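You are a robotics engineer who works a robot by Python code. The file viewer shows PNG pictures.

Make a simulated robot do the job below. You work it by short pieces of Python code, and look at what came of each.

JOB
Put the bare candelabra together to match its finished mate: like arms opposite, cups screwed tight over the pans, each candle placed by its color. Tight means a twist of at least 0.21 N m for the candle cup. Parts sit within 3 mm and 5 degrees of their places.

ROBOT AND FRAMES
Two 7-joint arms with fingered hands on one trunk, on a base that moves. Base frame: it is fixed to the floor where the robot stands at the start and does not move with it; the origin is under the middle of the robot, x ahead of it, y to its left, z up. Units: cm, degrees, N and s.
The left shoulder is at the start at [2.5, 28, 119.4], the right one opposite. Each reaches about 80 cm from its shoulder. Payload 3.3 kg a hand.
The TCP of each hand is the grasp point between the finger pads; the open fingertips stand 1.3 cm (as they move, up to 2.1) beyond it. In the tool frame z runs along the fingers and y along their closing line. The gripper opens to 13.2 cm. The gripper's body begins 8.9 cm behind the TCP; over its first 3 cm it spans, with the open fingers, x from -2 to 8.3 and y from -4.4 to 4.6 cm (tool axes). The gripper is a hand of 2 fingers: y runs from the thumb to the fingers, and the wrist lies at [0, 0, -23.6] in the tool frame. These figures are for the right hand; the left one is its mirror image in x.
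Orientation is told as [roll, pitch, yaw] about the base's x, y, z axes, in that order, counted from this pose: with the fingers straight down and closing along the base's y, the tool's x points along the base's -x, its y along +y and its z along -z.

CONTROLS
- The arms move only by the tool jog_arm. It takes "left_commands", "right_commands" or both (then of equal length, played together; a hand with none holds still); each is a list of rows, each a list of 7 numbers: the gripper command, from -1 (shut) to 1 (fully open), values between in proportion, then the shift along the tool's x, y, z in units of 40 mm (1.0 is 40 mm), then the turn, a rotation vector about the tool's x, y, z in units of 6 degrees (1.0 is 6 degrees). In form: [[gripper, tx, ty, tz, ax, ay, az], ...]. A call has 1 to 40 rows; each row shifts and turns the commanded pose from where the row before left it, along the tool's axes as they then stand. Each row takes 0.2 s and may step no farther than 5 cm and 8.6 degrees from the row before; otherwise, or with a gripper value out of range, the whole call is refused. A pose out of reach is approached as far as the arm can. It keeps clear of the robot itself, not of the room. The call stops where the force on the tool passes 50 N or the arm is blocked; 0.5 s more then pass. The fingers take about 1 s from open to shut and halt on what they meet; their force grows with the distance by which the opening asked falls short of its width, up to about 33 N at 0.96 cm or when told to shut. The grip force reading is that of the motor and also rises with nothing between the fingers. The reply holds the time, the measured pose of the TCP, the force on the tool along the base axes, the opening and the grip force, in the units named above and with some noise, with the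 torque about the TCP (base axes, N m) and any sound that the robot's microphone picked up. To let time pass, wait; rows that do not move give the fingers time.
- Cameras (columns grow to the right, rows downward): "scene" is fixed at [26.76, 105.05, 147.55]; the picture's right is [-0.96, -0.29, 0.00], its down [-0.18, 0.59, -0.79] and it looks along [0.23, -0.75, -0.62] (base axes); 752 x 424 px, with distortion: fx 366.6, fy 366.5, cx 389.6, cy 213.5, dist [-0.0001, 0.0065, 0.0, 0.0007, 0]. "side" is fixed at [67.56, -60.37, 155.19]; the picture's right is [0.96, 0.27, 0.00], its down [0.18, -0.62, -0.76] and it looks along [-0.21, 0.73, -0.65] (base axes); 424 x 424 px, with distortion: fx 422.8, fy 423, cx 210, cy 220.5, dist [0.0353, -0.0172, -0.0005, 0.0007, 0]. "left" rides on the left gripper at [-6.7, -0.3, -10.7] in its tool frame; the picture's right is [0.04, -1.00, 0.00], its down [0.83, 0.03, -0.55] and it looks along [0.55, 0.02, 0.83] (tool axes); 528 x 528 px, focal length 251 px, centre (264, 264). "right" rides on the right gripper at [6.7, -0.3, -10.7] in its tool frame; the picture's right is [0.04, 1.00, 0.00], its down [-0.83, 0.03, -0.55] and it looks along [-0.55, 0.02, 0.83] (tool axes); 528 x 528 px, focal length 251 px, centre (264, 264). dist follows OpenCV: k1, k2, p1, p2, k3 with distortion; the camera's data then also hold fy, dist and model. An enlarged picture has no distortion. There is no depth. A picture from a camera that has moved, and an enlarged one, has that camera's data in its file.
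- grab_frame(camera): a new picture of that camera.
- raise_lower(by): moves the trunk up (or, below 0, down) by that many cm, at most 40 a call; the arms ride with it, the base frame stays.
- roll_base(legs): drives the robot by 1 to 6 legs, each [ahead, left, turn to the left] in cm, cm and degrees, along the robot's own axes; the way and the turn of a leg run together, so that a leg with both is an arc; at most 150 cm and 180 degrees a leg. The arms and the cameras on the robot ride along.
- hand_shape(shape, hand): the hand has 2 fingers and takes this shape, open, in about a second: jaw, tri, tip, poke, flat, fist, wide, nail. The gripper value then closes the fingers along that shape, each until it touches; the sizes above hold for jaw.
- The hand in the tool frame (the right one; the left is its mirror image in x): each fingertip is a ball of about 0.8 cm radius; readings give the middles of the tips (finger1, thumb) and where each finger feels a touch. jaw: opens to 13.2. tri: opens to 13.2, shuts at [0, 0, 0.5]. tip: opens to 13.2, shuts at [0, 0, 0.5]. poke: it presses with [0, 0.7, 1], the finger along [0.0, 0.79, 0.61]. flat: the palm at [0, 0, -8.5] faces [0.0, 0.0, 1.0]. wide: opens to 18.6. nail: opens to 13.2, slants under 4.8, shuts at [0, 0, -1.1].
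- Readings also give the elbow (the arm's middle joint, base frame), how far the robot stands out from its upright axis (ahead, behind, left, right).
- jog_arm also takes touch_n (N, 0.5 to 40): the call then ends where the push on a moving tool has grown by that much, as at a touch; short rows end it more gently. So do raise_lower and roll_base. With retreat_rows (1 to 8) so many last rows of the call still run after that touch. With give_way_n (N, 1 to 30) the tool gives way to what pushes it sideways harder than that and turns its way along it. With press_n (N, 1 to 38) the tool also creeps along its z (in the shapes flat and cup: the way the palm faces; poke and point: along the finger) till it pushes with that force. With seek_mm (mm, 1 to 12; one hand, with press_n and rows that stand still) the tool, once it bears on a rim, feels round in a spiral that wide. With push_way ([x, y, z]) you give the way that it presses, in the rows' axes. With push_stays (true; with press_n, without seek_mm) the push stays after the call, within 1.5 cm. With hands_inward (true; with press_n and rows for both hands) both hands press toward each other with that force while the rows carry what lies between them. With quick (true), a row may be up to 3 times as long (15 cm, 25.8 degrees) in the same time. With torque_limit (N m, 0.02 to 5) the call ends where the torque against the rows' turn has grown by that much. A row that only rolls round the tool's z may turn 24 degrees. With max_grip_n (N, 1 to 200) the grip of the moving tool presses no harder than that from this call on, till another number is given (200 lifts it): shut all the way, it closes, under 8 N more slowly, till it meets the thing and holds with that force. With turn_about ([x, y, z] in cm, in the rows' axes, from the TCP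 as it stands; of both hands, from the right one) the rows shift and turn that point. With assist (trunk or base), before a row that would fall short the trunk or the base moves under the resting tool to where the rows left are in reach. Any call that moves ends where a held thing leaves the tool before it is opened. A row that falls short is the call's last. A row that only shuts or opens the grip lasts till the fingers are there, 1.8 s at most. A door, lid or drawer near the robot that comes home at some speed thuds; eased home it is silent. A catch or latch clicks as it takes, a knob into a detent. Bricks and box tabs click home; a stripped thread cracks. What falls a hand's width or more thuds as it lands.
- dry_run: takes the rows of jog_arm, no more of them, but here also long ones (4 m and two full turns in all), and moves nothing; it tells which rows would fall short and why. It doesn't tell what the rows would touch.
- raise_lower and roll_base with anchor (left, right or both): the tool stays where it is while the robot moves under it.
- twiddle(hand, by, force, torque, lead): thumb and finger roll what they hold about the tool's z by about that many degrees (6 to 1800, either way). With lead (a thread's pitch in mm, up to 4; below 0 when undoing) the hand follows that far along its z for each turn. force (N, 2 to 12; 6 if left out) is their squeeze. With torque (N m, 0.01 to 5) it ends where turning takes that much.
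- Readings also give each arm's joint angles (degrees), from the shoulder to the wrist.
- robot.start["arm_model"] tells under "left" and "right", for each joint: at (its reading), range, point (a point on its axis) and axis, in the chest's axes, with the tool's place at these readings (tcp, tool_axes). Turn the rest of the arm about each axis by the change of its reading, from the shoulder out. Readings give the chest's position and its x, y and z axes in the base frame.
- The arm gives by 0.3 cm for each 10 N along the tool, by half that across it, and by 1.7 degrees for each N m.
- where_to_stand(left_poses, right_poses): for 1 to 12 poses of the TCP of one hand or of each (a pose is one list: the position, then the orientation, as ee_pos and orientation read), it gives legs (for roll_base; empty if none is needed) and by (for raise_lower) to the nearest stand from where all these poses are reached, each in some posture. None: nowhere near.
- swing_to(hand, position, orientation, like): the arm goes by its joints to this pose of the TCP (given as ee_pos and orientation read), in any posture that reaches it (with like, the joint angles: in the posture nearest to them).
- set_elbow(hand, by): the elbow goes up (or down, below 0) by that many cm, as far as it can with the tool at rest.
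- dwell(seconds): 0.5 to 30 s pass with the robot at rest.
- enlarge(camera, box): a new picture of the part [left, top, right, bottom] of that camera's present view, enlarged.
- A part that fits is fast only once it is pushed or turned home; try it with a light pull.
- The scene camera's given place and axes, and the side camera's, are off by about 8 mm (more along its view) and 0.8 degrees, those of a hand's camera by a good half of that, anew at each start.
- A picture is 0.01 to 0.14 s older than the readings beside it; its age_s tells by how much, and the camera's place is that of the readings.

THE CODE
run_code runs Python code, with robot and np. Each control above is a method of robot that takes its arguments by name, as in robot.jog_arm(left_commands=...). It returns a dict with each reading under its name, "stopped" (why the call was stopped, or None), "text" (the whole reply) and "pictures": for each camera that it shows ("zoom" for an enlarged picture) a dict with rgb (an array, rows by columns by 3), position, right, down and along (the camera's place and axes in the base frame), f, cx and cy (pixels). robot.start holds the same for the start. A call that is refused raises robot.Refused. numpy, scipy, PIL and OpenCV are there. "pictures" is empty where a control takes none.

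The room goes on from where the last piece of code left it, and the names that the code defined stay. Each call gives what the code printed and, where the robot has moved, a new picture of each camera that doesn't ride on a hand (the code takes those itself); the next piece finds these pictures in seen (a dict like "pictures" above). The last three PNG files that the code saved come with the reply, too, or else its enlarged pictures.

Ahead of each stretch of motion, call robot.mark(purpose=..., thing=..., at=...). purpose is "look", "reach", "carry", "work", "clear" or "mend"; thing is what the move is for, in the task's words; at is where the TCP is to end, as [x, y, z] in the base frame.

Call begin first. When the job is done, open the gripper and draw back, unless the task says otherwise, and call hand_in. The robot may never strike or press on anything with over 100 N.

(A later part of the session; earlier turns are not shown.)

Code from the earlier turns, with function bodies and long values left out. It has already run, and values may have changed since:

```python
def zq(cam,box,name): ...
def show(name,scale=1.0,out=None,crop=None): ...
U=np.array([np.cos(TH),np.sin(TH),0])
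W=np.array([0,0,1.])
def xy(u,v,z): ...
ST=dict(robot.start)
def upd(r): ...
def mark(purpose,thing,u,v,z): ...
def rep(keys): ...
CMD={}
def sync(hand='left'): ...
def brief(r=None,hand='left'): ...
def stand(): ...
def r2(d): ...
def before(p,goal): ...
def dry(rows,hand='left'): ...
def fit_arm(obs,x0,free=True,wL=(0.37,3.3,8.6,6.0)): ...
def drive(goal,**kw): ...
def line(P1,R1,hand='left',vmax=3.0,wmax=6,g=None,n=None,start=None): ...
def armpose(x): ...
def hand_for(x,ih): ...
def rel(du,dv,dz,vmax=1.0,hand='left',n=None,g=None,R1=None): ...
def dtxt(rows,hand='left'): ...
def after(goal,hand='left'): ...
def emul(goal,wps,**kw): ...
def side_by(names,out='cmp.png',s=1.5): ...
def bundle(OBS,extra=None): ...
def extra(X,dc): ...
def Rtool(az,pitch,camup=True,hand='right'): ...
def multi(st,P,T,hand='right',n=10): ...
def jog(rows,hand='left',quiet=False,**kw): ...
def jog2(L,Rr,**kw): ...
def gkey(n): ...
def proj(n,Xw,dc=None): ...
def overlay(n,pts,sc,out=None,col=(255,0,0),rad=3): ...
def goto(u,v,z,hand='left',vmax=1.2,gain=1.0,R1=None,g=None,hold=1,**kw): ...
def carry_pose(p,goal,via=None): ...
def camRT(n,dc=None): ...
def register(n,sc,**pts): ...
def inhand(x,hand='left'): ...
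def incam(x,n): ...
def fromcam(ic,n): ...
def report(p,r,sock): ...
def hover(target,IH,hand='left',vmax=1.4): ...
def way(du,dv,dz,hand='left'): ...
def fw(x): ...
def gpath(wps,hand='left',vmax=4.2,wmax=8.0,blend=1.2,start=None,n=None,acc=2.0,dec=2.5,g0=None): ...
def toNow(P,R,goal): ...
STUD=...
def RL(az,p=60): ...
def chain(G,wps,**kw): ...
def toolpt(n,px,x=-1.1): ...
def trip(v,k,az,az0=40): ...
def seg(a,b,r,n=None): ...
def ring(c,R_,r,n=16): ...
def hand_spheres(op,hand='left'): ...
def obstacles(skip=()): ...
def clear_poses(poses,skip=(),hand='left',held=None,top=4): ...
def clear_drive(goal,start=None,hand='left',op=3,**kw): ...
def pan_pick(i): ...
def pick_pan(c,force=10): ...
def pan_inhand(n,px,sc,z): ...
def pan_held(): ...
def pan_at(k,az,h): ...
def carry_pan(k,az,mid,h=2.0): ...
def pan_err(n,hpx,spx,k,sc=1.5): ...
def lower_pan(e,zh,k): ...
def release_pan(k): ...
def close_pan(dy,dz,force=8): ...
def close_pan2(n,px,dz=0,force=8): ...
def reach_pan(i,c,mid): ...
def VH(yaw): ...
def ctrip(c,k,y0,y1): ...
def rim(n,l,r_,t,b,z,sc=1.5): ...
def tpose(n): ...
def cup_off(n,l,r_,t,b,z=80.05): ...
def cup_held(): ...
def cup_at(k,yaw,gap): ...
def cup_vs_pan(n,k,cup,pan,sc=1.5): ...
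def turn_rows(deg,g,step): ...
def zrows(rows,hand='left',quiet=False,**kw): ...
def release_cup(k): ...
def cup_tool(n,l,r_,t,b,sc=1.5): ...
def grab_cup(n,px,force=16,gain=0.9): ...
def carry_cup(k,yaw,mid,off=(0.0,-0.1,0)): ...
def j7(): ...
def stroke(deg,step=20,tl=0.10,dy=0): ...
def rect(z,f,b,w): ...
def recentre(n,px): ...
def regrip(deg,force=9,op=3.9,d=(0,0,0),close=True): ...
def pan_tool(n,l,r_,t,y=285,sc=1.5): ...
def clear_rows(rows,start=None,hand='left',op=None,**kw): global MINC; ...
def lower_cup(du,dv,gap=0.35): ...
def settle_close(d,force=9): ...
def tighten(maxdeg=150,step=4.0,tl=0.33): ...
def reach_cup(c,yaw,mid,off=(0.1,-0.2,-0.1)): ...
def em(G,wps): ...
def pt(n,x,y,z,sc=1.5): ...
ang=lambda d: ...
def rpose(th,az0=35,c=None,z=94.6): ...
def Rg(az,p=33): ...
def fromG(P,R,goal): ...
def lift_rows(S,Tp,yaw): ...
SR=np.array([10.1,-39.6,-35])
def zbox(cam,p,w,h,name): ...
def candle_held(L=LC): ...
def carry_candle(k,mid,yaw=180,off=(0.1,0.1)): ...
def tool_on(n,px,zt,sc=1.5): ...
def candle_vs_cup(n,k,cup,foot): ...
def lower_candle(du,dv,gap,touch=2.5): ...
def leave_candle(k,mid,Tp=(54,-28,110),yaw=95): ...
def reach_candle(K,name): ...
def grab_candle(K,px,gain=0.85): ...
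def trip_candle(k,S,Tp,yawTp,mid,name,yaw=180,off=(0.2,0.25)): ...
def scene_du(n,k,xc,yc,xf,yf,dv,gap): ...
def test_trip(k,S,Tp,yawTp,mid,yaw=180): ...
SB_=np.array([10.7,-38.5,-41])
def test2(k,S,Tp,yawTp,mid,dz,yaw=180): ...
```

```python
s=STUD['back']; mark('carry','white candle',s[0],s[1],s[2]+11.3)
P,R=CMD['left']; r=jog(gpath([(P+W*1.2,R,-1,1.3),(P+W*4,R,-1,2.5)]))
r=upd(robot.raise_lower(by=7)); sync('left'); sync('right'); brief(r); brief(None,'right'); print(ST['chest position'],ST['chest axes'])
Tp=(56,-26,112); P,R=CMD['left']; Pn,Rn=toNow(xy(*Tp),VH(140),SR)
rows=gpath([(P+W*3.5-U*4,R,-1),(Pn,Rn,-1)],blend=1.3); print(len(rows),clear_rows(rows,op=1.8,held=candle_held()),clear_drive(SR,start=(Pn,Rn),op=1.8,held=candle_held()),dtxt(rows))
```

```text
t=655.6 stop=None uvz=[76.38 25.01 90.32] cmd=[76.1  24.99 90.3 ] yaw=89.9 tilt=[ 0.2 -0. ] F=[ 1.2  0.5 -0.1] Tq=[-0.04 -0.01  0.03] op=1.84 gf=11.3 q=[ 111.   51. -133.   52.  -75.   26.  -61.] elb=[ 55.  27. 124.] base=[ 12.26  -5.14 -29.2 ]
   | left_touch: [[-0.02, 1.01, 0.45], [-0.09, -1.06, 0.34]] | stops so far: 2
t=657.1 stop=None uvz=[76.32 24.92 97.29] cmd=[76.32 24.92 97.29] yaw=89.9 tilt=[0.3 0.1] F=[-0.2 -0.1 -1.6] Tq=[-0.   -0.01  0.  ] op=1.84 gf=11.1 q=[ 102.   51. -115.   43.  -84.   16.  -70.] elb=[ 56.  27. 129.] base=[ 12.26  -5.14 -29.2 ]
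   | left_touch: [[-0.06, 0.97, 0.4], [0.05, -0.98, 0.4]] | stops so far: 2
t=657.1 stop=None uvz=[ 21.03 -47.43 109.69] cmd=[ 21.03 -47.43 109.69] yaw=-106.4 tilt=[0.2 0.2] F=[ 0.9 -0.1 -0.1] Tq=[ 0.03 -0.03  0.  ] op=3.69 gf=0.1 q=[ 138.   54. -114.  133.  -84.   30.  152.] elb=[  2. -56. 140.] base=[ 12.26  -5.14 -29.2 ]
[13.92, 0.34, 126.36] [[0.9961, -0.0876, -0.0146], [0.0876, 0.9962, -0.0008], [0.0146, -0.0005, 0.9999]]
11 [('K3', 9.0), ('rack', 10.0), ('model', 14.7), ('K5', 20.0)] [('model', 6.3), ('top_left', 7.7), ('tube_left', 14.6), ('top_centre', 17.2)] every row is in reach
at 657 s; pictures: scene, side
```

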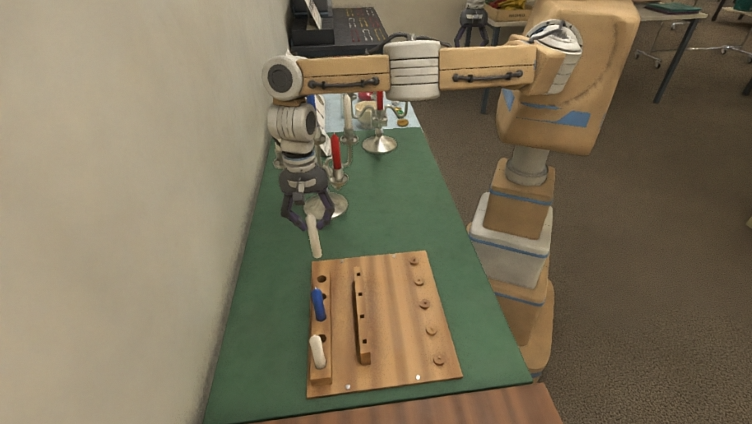

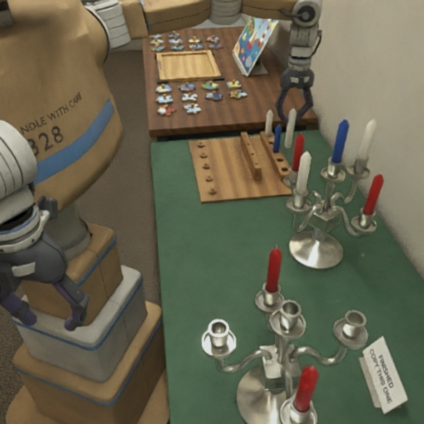

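```python
r=jog(rows); r=drive(SR)
rows,ok=carry_candle('back',[(62.5,-32,112.6,160)],180,(0.15,0.1))
if ok:
    r=jog(rows); zq('left',[200,130,340,270],'l1'); show('l1',1.5)
    zq('scene',[333,72,373,102],'s1'); show('s1',1.5); zq('side',[325,285,385,345],'d1'); show('d1',1.5)
```

```text
t=660.2 stop=None uvz=[ 56.56  13.05 111.88] cmd=[ 56.55  13.03 112.  ] yaw=145.7 tilt=[ 0.1 -0.3] F=[-0.2 -0.7  0. ] Tq=[-0.01  0.   -0.02] op=1.86 gf=10.9 q=[ 152.   55. -131.  124.  -83.   33.   54.] elb=[ 48.  33. 142.] base=[ 12.26  -5.14 -29.2 ]
   | left_touch: [[-0.04, 1.02, 0.41], [-0.02, -1.14, 0.5]] | stops so far: 2
t=662.9 stop=None uvz=[ 55.85 -26.   111.95] cmd=[ 55.84 -26.02 112.07] yaw=140.0 tilt=[-0.1 -0.2] F=[-0.2  0.1  0.3] Tq=[ 0.04 -0.02  0.04] op=1.86 gf=11.4 q=[ 152.   55. -131.  124.  -83.   33.   54.] elb=[ 50.  -6. 142.] base=[  9.62 -39.88 -35.  ]
   | left_touch: [[0.0, 0.96, 0.4], [0.02, -1.08, 0.42]] | stops so far: 2
12 [('tube_back', 5.7), ('top_left', 5.9), ('top_centre', 7.5), ('stem', 9.9)]
every row is in reach
t=666.0 stop=None uvz=[ 64.77 -47.08 110.61] cmd=[ 64.87 -46.93 110.54] yaw=180.0 tilt=[-0.4 -0.1] F=[-0.6  0.3 -1. ] Tq=[-0.   -0.05 -0.02] op=1.86 gf=11.3 q=[ 124.   12. -132.   62.  -76.   44.   79.] elb=[ 50. -29. 141.] base=[  9.62 -39.85 -35.  ]
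   | left_touch: [[0.1, 1.05, 0.39], [0.05, -1.01, 0.42]] | stops so far: 2
at 666 s; pictures: scene, side, l1.png, s1.png, d1.png
```

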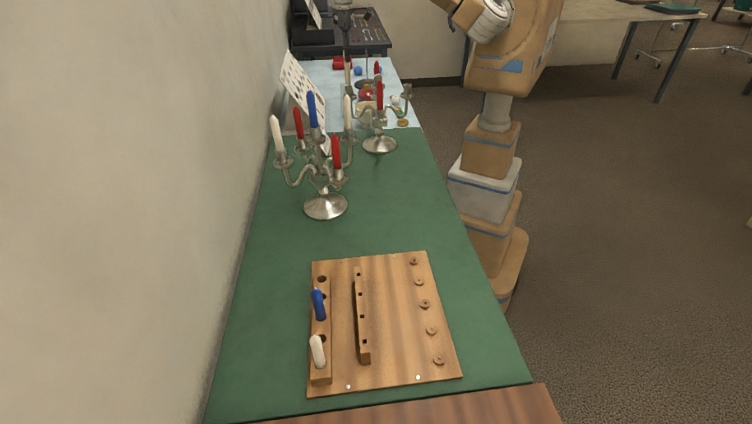

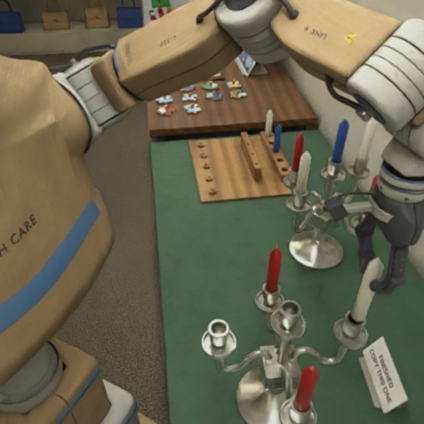

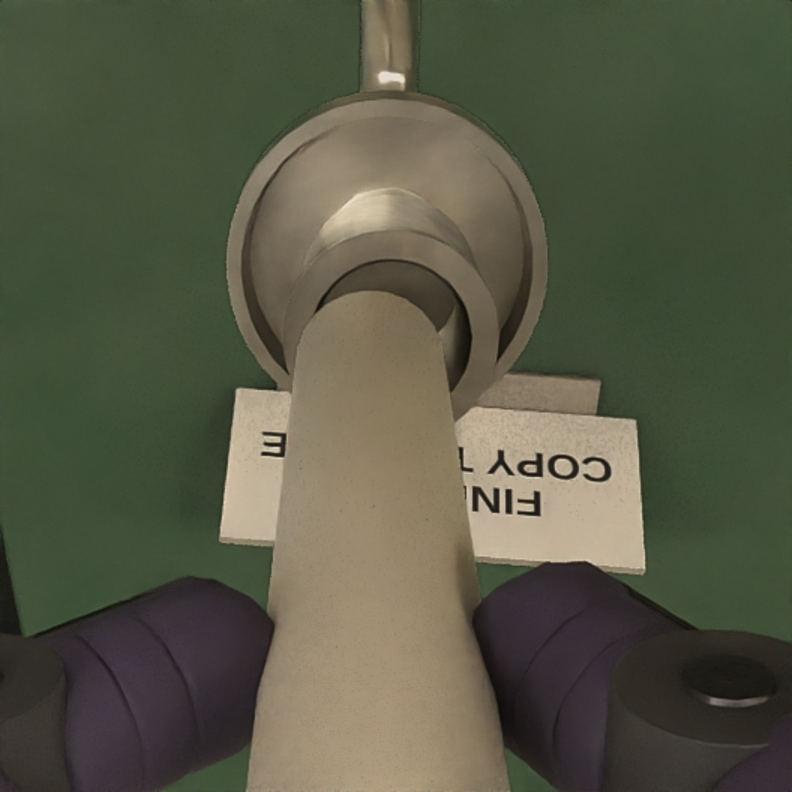

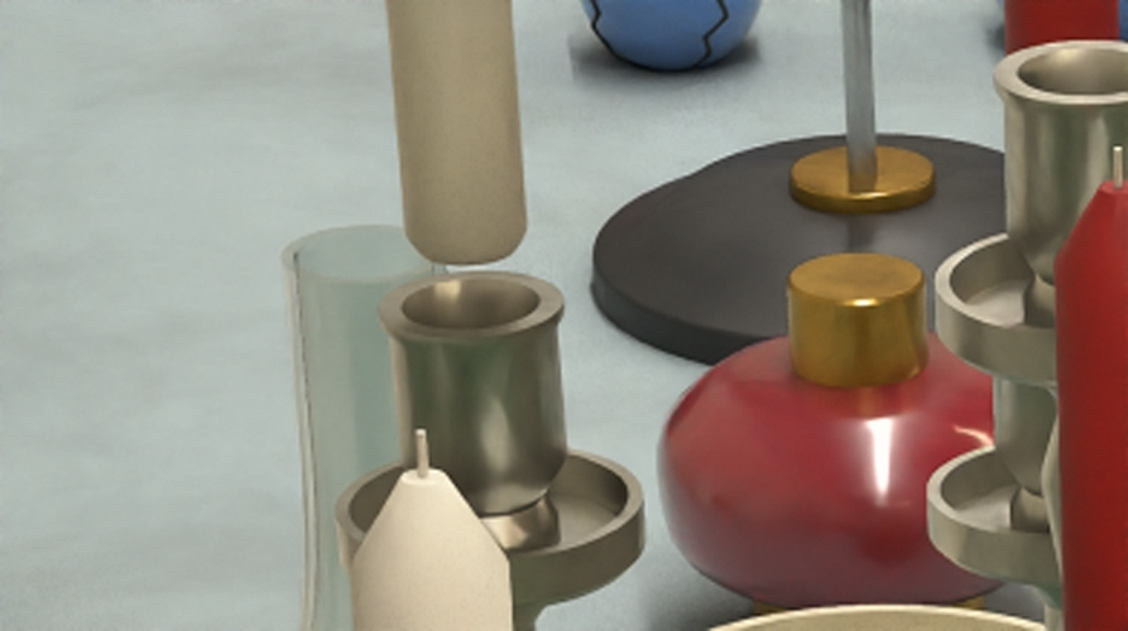

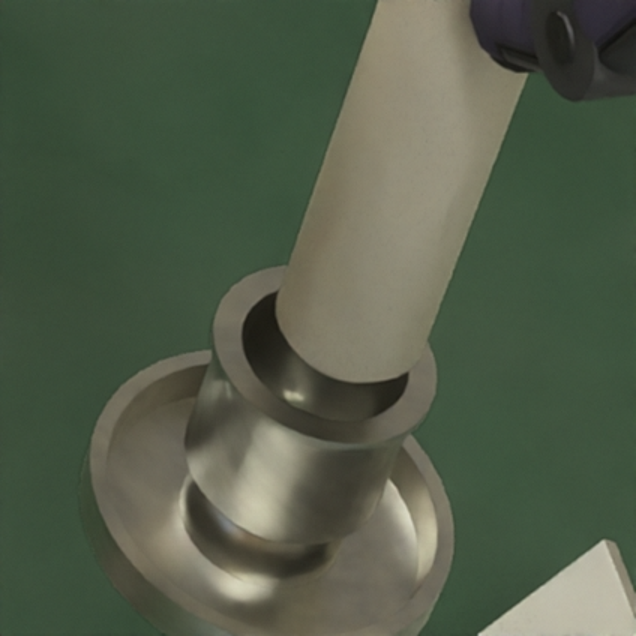

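```python
e=candle_vs_cup('l1','back',[(283,335),(499,331),(390,230)],(366,291))
scene_du('s1','back',471.5,303,466,243,e[1],1); scene_du('d1','back',325,353,352,325,e[1],1)
```

```text
dia 3.18 cup [ 0.17 -0.28 10.42] foot [0.09 0.06 9.22] gap 1.02 cup-foot uv [ 0.09  0.33 -0.  ]
s1 cup [ 64.81 -47.03 100.18] foot [ 64.82 -47.36 101.1 ] du -0.01
d1 cup [ 64.62 -47.03 100.69] foot [ 64.63 -47.36 101.8 ] du -0.01
at 666 s; pictures: none, as the robot has not moved
```

```python
r=lower_candle(0.02,0.32,1.0)
zq('left',[170,150,370,350],'l1'); show('l1',1.5)
```

```text
t=669.4 stop=stopped in row 14 (left hand): the force on the tool changed by as much as was asked; the commanded pose now lies on the row's line, as far along as the tool got uvz=[ 64.85 -46.66 107.16] cmd=[ 64.89 -46.61 107.16] yaw=180.0 tilt=[-0.3 -0.1] F=[ 1.2 -0.7  0.7] Tq=[ 0.03 -0.03  0.01] op=1.86 gf=10.2 q=[ 120.   15. -129.   66.  -73.   38.   82.] elb=[ 52. -29. 139.] base=[  9.62 -39.85 -35.  ]
   | left_touch: [[-0.01, 1.02, 0.36], [0.06, -1.0, 0.45]] | stops so far: 2 | stopped in row 14 (left hand): the force on the tool changed by as much as was asked; the commanded pose now lies on the row's line, as far along as the tool got
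sank 3.45 of 3.6
at 669 s; pictures: scene, side, l1.png
```

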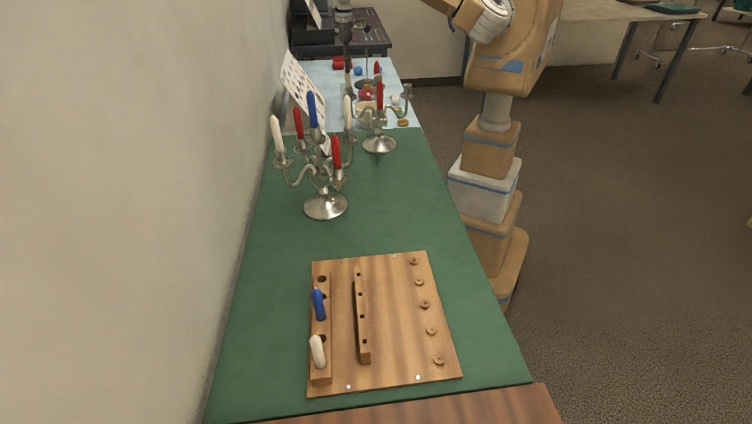

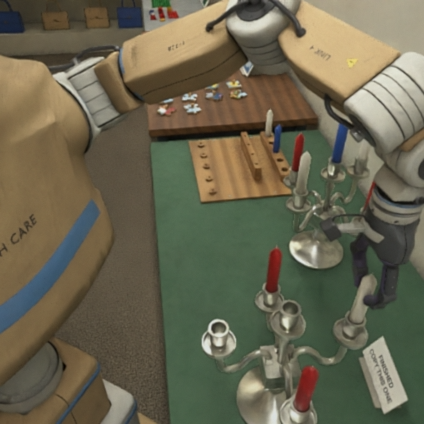

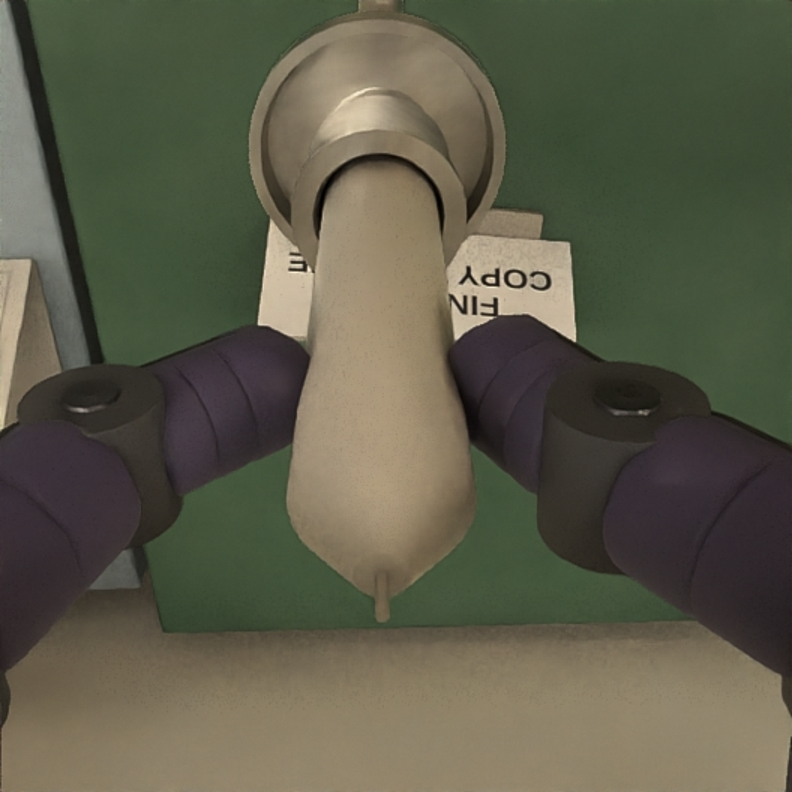

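```python
r=leave_candle('back',[(61,-35,113,150)],Tp=(55.5,-26,112),yaw=120)
zq('scene',[335,50,425,130],'s2'); show('s2',1.5); zq('side',[190,230,400,424],'d2'); show('d2',1.5)
if r is not None and not r['stopped']: reach_candle('K5','white candle')
```

```text
13 [('top_back', 0.4), ('top_left', 5.6), ('top_centre', 9.6), ('model', 10.8)]
every row is in reach
t=674.1 stop=None uvz=[ 55.5  -26.15 111.76] cmd=[ 55.5 -26.  112. ] yaw=120.1 tilt=[-0.2 -0.1] F=[ 0.   0.5 -0.1] Tq=[ 0.01 -0.02 -0.01] op=4.11 gf=0.0 q=[ 155.   54. -136.  125.  -79.   33.   36.] elb=[ 49.  -6. 143.] base=[  9.62 -39.85 -35.  ]
   | stops so far: 2
[('model', 5.4), ('top_left', 10.6), ('top_centre', 20.9), ('tube_left', 22.2)]
t=677.9 stop=None uvz=[ 56.43  34.57 111.69] cmd=[ 56.41  34.71 111.93] yaw=125.7 tilt=[-0.2 -0.3] F=[-0.4  0.3 -0.4] Tq=[-0.   -0.01 -0.02] op=4.11 gf=0.2 q=[ 155.   54. -136.  125.  -79.   33.   36.] elb=[ 48.  54. 142.] base=[ 12.38  16.71 -29.6 ]
   | stops so far: 2
14 [('K5', 0.7), ('rack', 6.3), ('K3', 9.5), ('model', 33.9)]
every row is in reach
t=681.5 stop=None uvz=[76.36 47.13 86.29] cmd=[76.29 47.   86.3 ] yaw=89.8 tilt=[-0.3 -0.2] F=[ 0.3  0.2 -1.3] Tq=[ 0.01 -0.03 -0.01] op=3.6 gf=0.0 q=[  88.   50. -126.   44.  -60.   25.  -59.] elb=[ 56.  48. 124.] base=[ 12.37  16.66 -29.6 ]
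   | stops so far: 2
at 682 s; pictures: scene, side, s2.png, d2.png, l1.png
```

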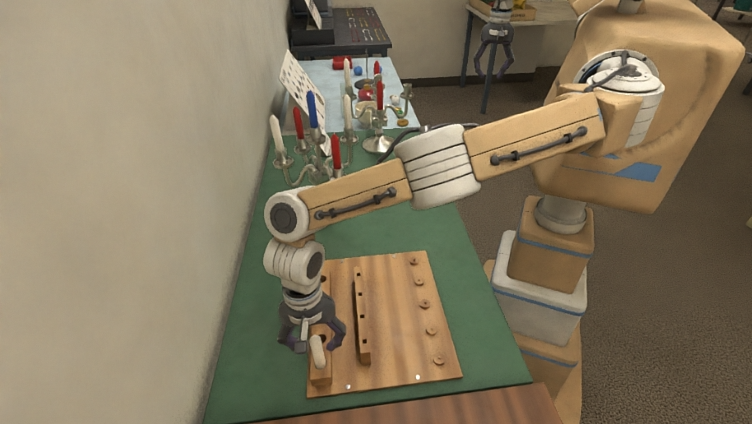

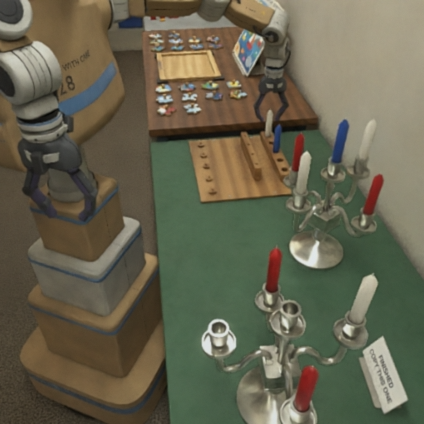

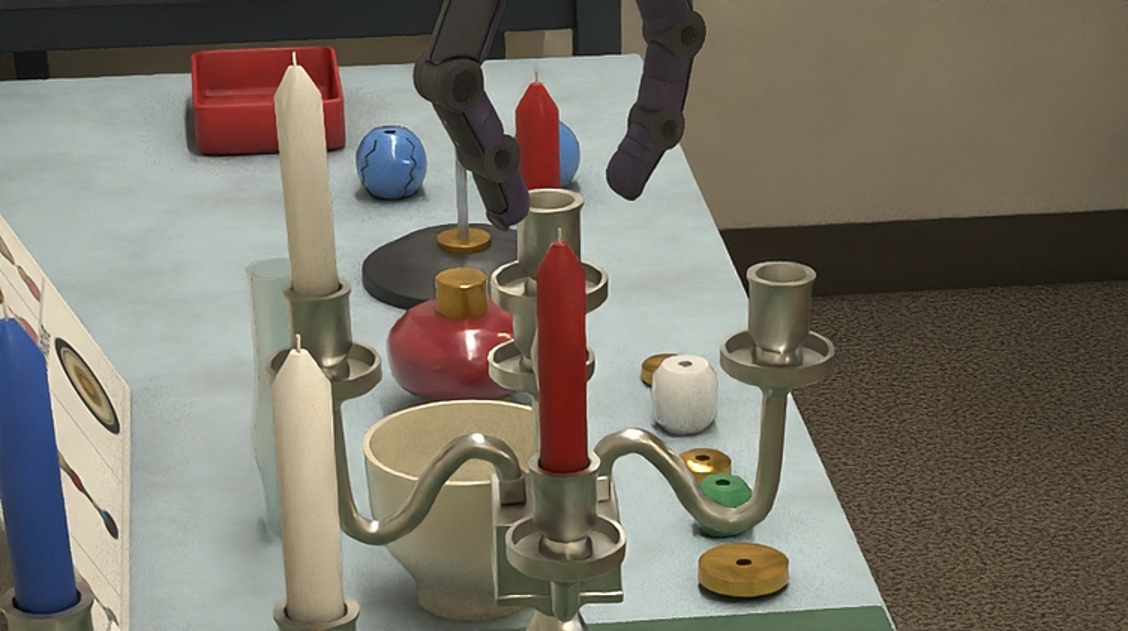

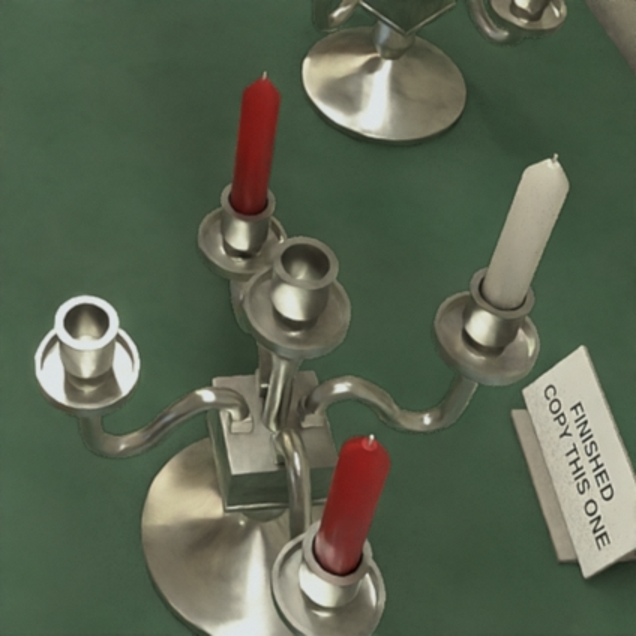

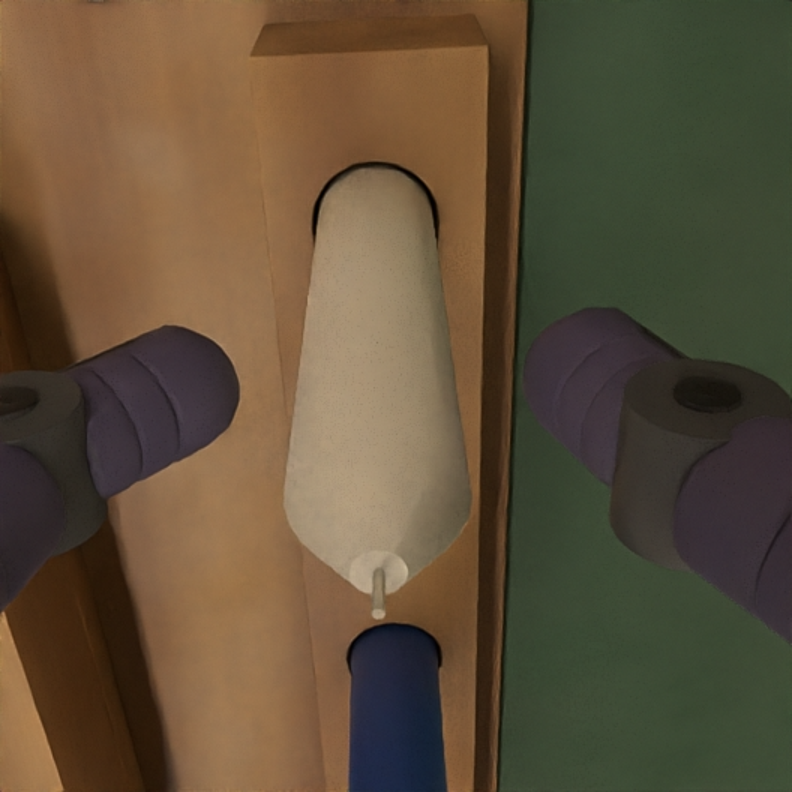

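```python
grab_candle('K5',(378,614),gain=0.8)
SF=np.array([10,-38,-29.5])
print(test_trip('front',SF,(49,-27,111),150,[(44.5,-36,112.3,170)]))
```

```text
wick in tool [ 0.2   0.08 -3.47]
t=683.1 stop=None uvz=[76.29 46.97 86.4 ] cmd=[76.26 46.82 86.3 ] yaw=89.8 tilt=[-0.3 -0.2] F=[ 0.5  0.3 -0.4] Tq=[-0.02 -0.01 -0.02] op=1.88 gf=11.2 q=[  88.   50. -126.   44.  -60.   25.  -59.] elb=[ 56.  48. 124.] base=[ 12.37  16.66 -29.6 ]
   | left_mean force: [0.0, 0.01, 0.24] | left_touch: [[0.04, 1.0, 0.33], [-0.04, -1.05, 0.35]] | right_mean force: [0.01, 0.08, 0.0] | stops so far: 2
14 [ 51.4  27.6 111. ] [('rack', 6.4), ('K3', 8.8), ('model', 29.5), ('top_left', 57.8)] [('top_left', 8.3), ('model', 13.0), ('tube_left', 14.2), ('top_centre', 16.6)]
(17, 'every row is in reach', 'every row is in reach')
at 683 s; pictures: scene, side, l1.png
```

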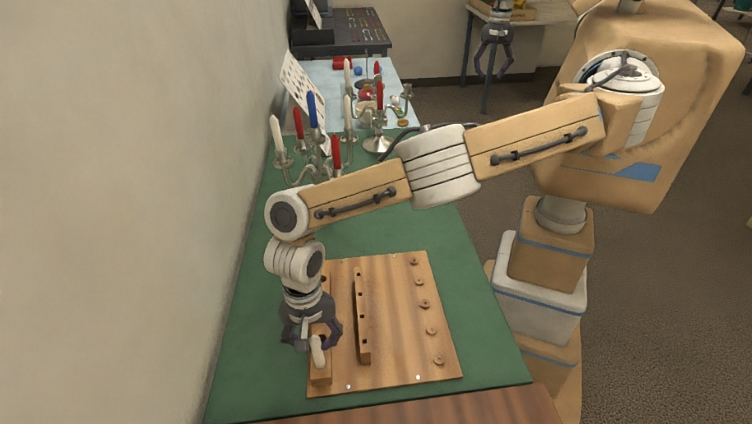

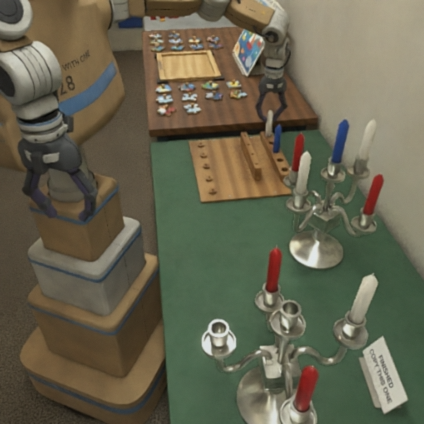

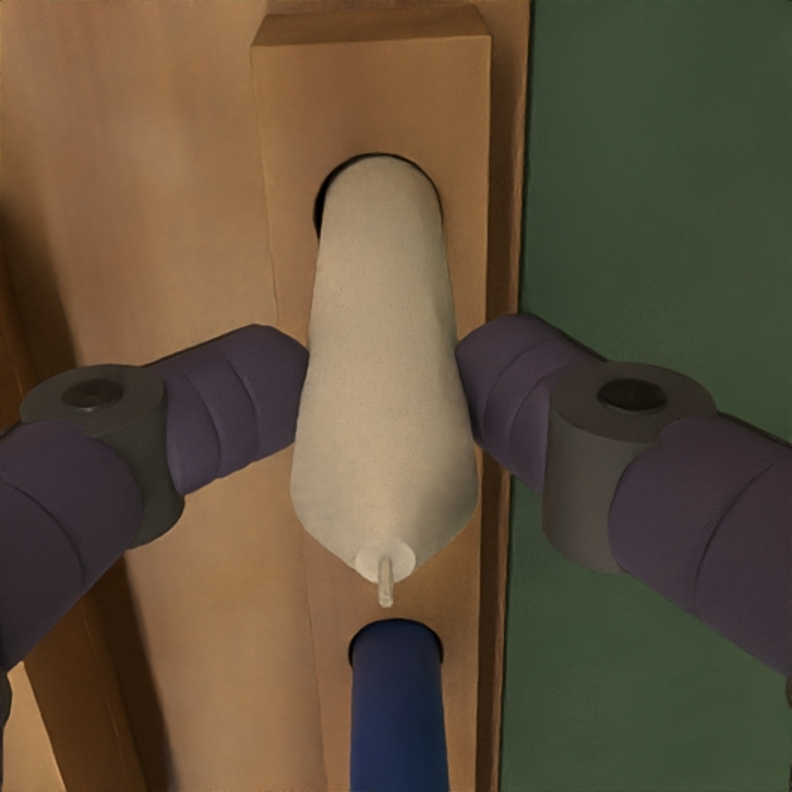

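```python
if trip_candle('front',SF,(49,-27,111),150,[(44.5,-36,112.3,170)],'white candle',off=(0.15,0.1)):
    zq('scene',[388,68,428,98],'s1'); show('s1',1.5); zq('side',[190,295,250,355],'d1'); show('d1',1.5)
```

```text
14 [ 51.4  27.6 111. ] [('rack', 6.4), ('K3', 8.8), ('model', 29.5), ('top_left', 57.8)] [('top_left', 8.3), ('model', 13.0), ('tube_left', 14.2), ('top_centre', 16.6)]
every row is in reach
t=690.1 stop=None uvz=[ 49.   -26.73 110.86] cmd=[ 49.15 -27.   110.87] yaw=149.5 tilt=[ 0.  -0.1] F=[ 0.3  0.4 -0.3] Tq=[0.   0.01 0.02] op=1.92 gf=11.0 q=[ 144.   45. -120.  133.  -73.   33.   83.] elb=[ 48.  -6. 144.] base=[  9.38 -37.64 -29.9 ]
   | left_touch: [[0.04, 0.99, 0.5], [0.02, -1.05, 0.38]] | stops so far: 2
10 [('tube_front', 5.7), ('top_left', 6.9), ('top_centre', 7.2), ('stem', 8.7)]
every row is in reach
t=692.2 stop=None uvz=[ 43.39 -45.31 110.57] cmd=[ 43.57 -45.52 110.51] yaw=-180.0 tilt=[ 0.1 -0.1] F=[-1.1  0.5 -0.2] Tq=[ 0.01 -0.02  0.01] op=1.92 gf=11.4 q=[ 132.    9. -109.  108.  -65.   35.  130.] elb=[ 46. -24. 146.] base=[  9.38 -37.6  -29.9 ]
   | left_touch: [[0.03, 1.02, 0.42], [0.0, -1.13, 0.4]] | stops so far: 2
at 692 s; pictures: scene, side, l1.png, s1.png, d1.png
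```

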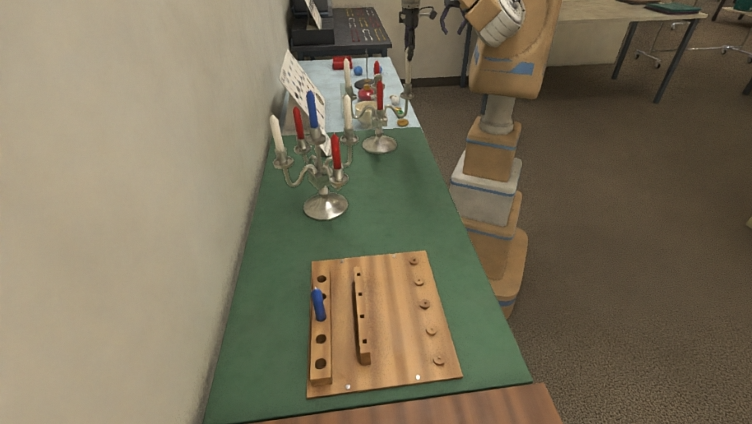

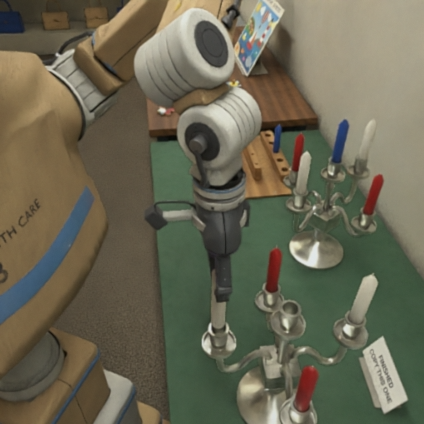

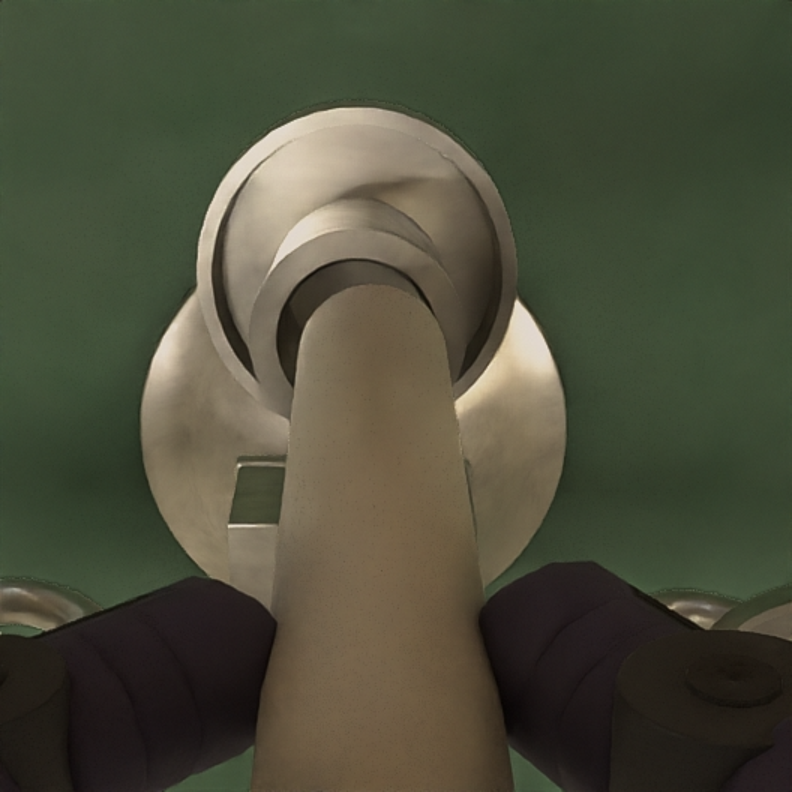

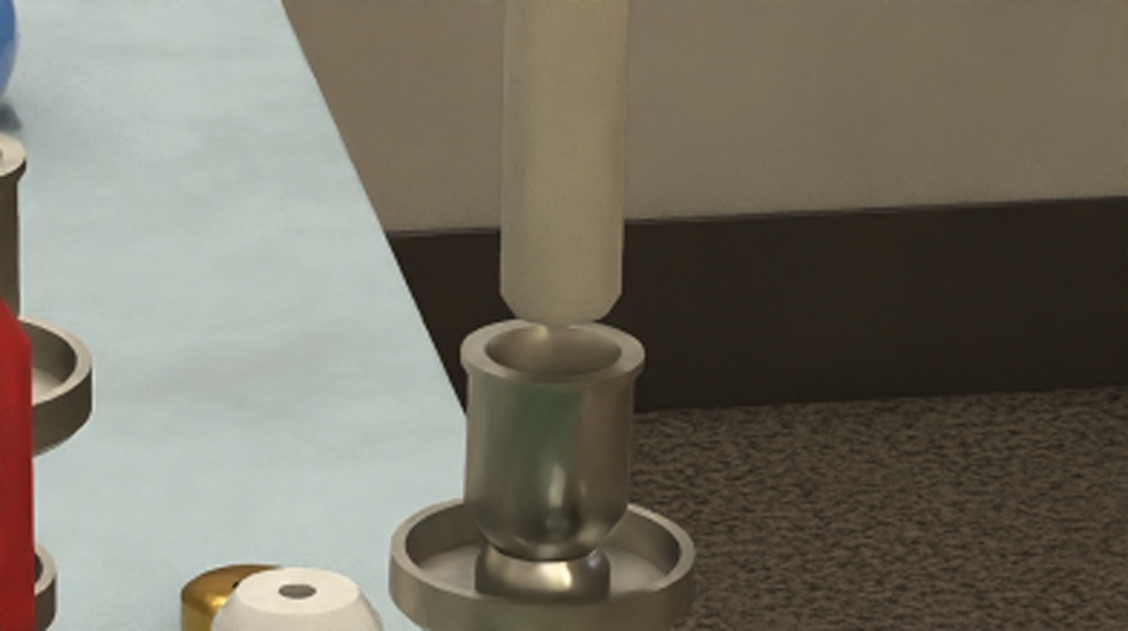

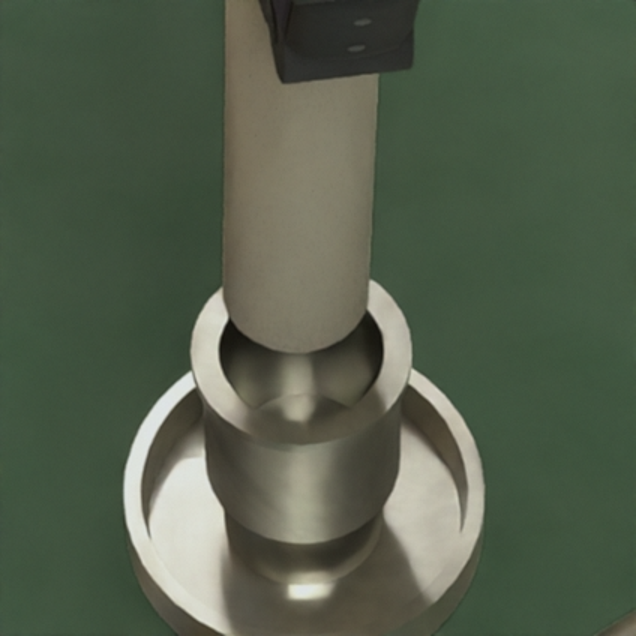

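```python
e=candle_vs_cup('l1','front',[(249,333),(466,328),(357,229)],(373,284))
d1=scene_du('s1','front',553,351,561,303,e[1],1); d2=scene_du('d1','front',301.5,354,296,290,e[1],1)
du=(d1+d2+e[0])/3
if abs(du)<0.25 and abs(e[1])<0.4:
    r=lower_candle(du,e[1]*0.95,0.85)
    zq('left',[170,150,370,350],'l1'); show('l1',1.5)
```

```text
dia 3.19 cup [ 0.14  0.21 10.41] foot [-0.   -0.04  9.22] gap 1.01 cup-foot uv [ 0.14 -0.26  0.  ]
s1 cup [ 43.4  -45.62 100.18] foot [ 43.33 -45.36 101.1 ] du 0.07
d1 cup [ 43.32 -45.62 100.32] foot [ 43.27 -45.36 101.52] du 0.05
t=695.6 stop=stopped in row 15 (left hand): the force on the tool changed by as much as was asked; the commanded pose now lies on the row's line, as far along as the tool got uvz=[ 43.52 -45.63 107.13] cmd=[ 43.66 -45.76 107.13] yaw=-180.0 tilt=[ 0.1 -0.1] F=[-1.1  0.3  0.4] Tq=[-0.01  0.03  0.02] op=1.92 gf=10.9 q=[ 128.    8. -111.  110.  -62.   29.  132.] elb=[ 47. -25. 144.] base=[  9.38 -37.6  -29.9 ]
   | left_touch: [[0.01, 1.1, 0.36], [-0.01, -1.07, 0.35]] | stops so far: 2 | stopped in row 15 (left hand): the force on the tool changed by as much as was asked; the commanded pose now lies on the row's line, as far along as the tool got
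sank 3.44 of 3.45
at 696 s; pictures: scene, side, l1.png
```

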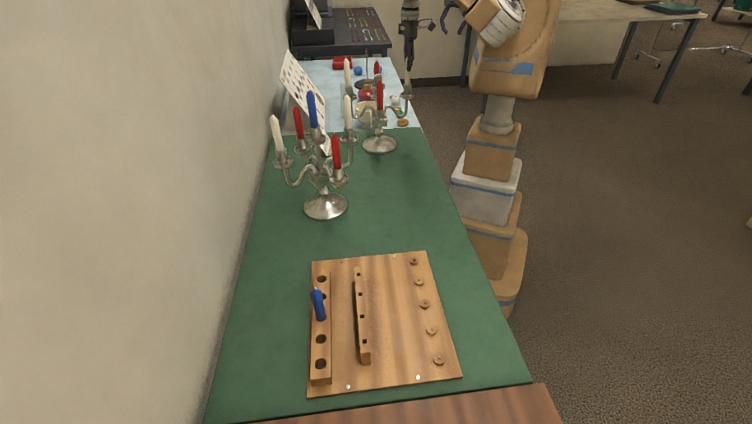

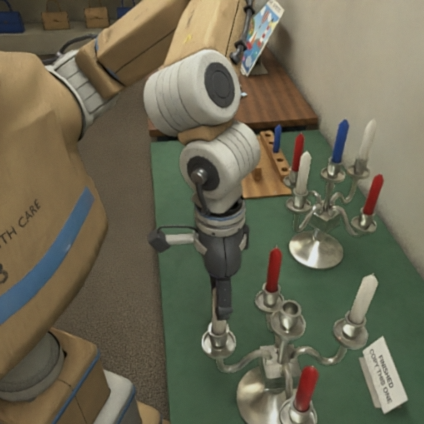

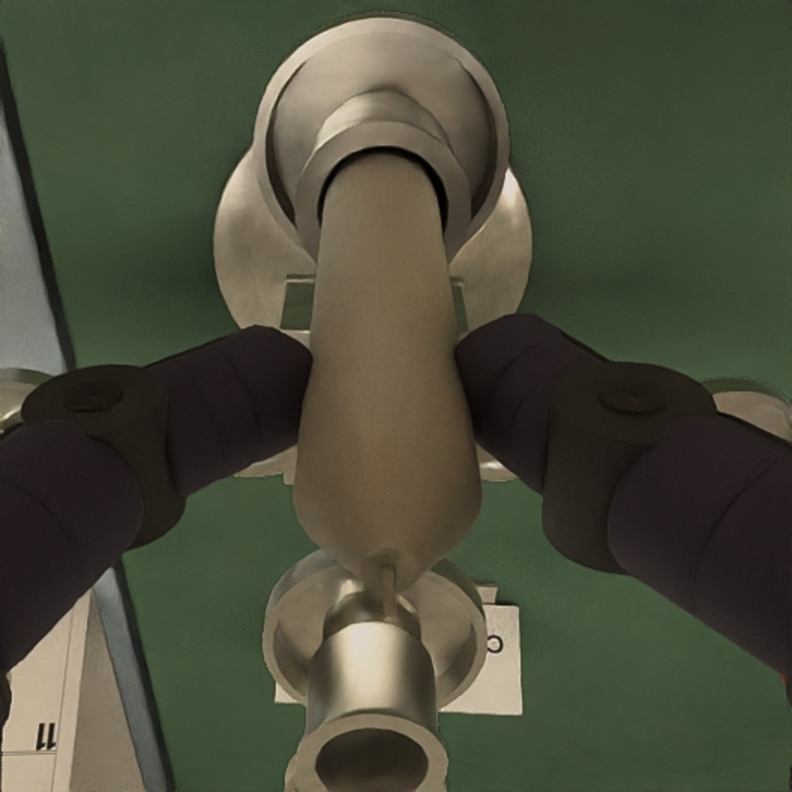

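```python
r=leave_candle('front',[],Tp=(52,-27,113),yaw=125)
zq('scene',[335,40,425,130],'s2'); show('s2',1.5); zq('side',[190,230,400,424],'d2'); show('d2',1.5)
if r is not None and not r['stopped']: reach_candle('K3','blue candle')
```

```text
12 [('top_front', 0.7), ('top_left', 7.4), ('top_centre', 9.2), ('top_right', 10.6)]
every row is in reach
t=699.6 stop=None uvz=[ 51.81 -26.8  112.94] cmd=[ 52. -27. 113.] yaw=124.9 tilt=[-0.3 -0.2] F=[-0.2  0.2  0.8] Tq=[ 0.04 -0.01 -0.02] op=4.12 gf=0.0 q=[ 148.   43. -126.  125.  -73.   36.   49.] elb=[ 47.  -6. 145.] base=[  9.38 -37.6  -29.9 ]
   | stops so far: 2
[('model', 9.1), ('top_left', 10.5), ('top_front', 17.1), ('top_centre', 20.1)]
t=702.7 stop=None uvz=[ 54.46  16.66 112.93] cmd=[ 54.65  16.46 112.99] yaw=124.9 tilt=[ 0.1 -0.2] F=[ 0.3 -0.5 -0.2] Tq=[ 0.04  0.01 -0.01] op=4.12 gf=0.1 q=[ 148.   42. -126.  124.  -73.   36.   49.] elb=[ 49.  38. 146.] base=[ 12.32   5.71 -30.  ]
   | stops so far: 2
15 [('K3', 0.7), ('rack', 6.3), ('model', 20.7), ('top_left', 48.7)]
every row is in reach
t=706.5 stop=None uvz=[76.22 36.11 86.14] cmd=[76.28 35.99 86.3 ] yaw=90.1 tilt=[-0.2  0.1] F=[0.  0.3 0.6] Tq=[ 0.03 -0.01  0.  ] op=3.71 gf=0.0 q=[  88.   50. -126.   45.  -60.   25.  -58.] elb=[ 56.  37. 124.] base=[ 12.33   5.67 -30.  ]
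   | stops so far: 2
at 707 s; pictures: scene, side, s2.png, d2.png, l1.png
```

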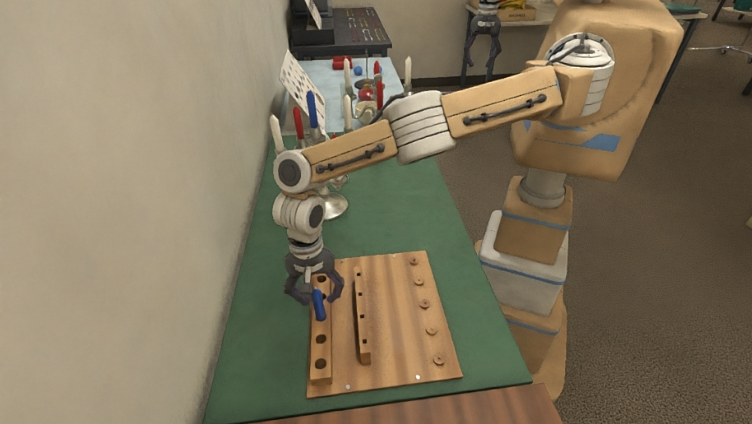

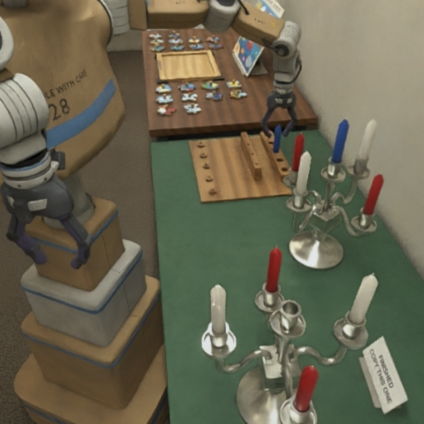

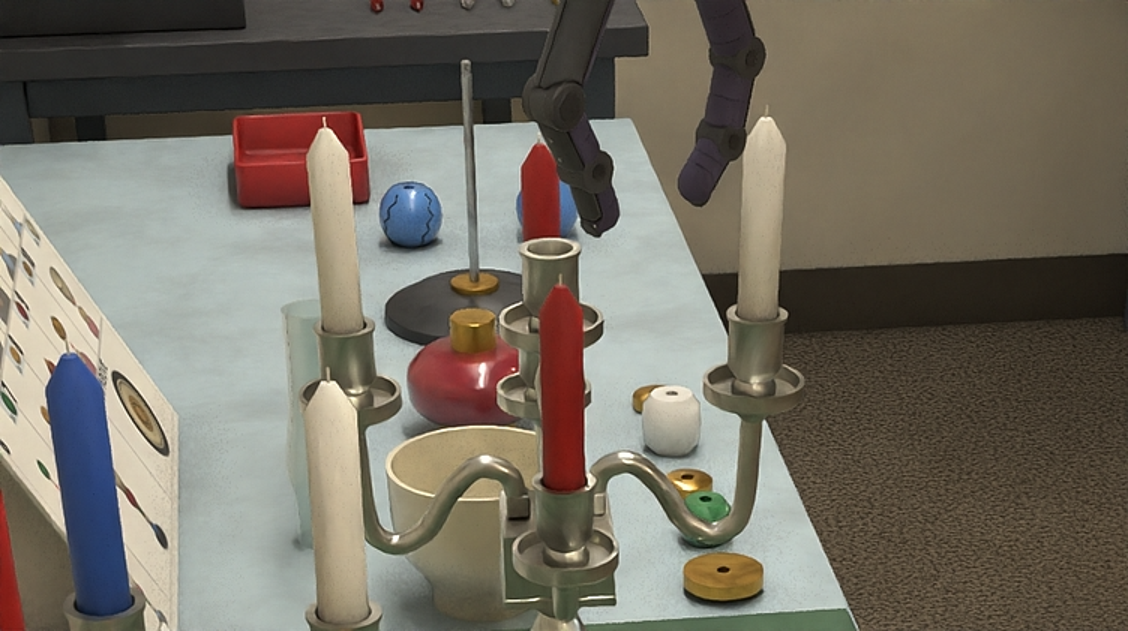

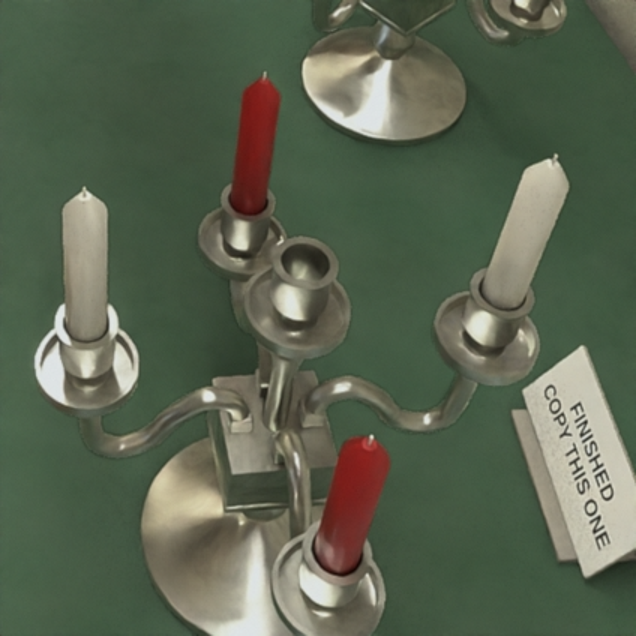

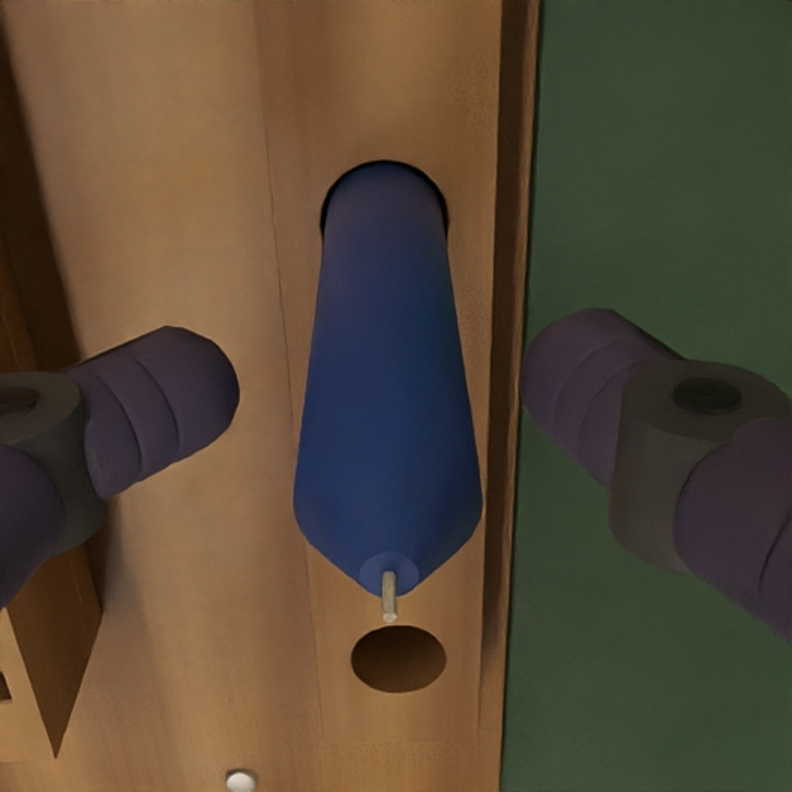

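```python
grab_candle('K3',(390,618),gain=0.8)
print(test_trip('centre',SF,(54,-26,117),150,[(54.1,-34,118.5,165),(54.2,-41.5,118.2,178)]))
```

```text
wick in tool [ 0.11 -0.04 -3.62]
t=708.2 stop=None uvz=[76.27 35.99 86.25] cmd=[76.34 35.88 86.3 ] yaw=90.1 tilt=[-0.3  0.2] F=[ 0.8 -0.   0.3] Tq=[ 0.02 -0.03  0.02] op=1.78 gf=11.3 q=[  89.   50. -126.   45.  -60.   25.  -58.] elb=[ 56.  37. 124.] base=[ 12.33   5.67 -30.  ]
   | left_mean force: [-0.1, 0.15, 0.07] | left_touch: [[-0.07, 1.01, 0.44], [0.05, -1.05, 0.38]] | right_mean force: [0.13, 0.14, 0.01] | stops so far: 2
14 [ 56.4  17.3 117. ] [('rack', 6.5), ('model', 19.3), ('top_left', 48.9), ('tube_left', 54.3)] [('top_left', 8.1), ('model', 9.3), ('top_front', 18.7), ('top_centre', 18.7)]
(17, 'every row is in reach', 'every row is in reach')
at 708 s; pictures: scene, side, l1.png
```

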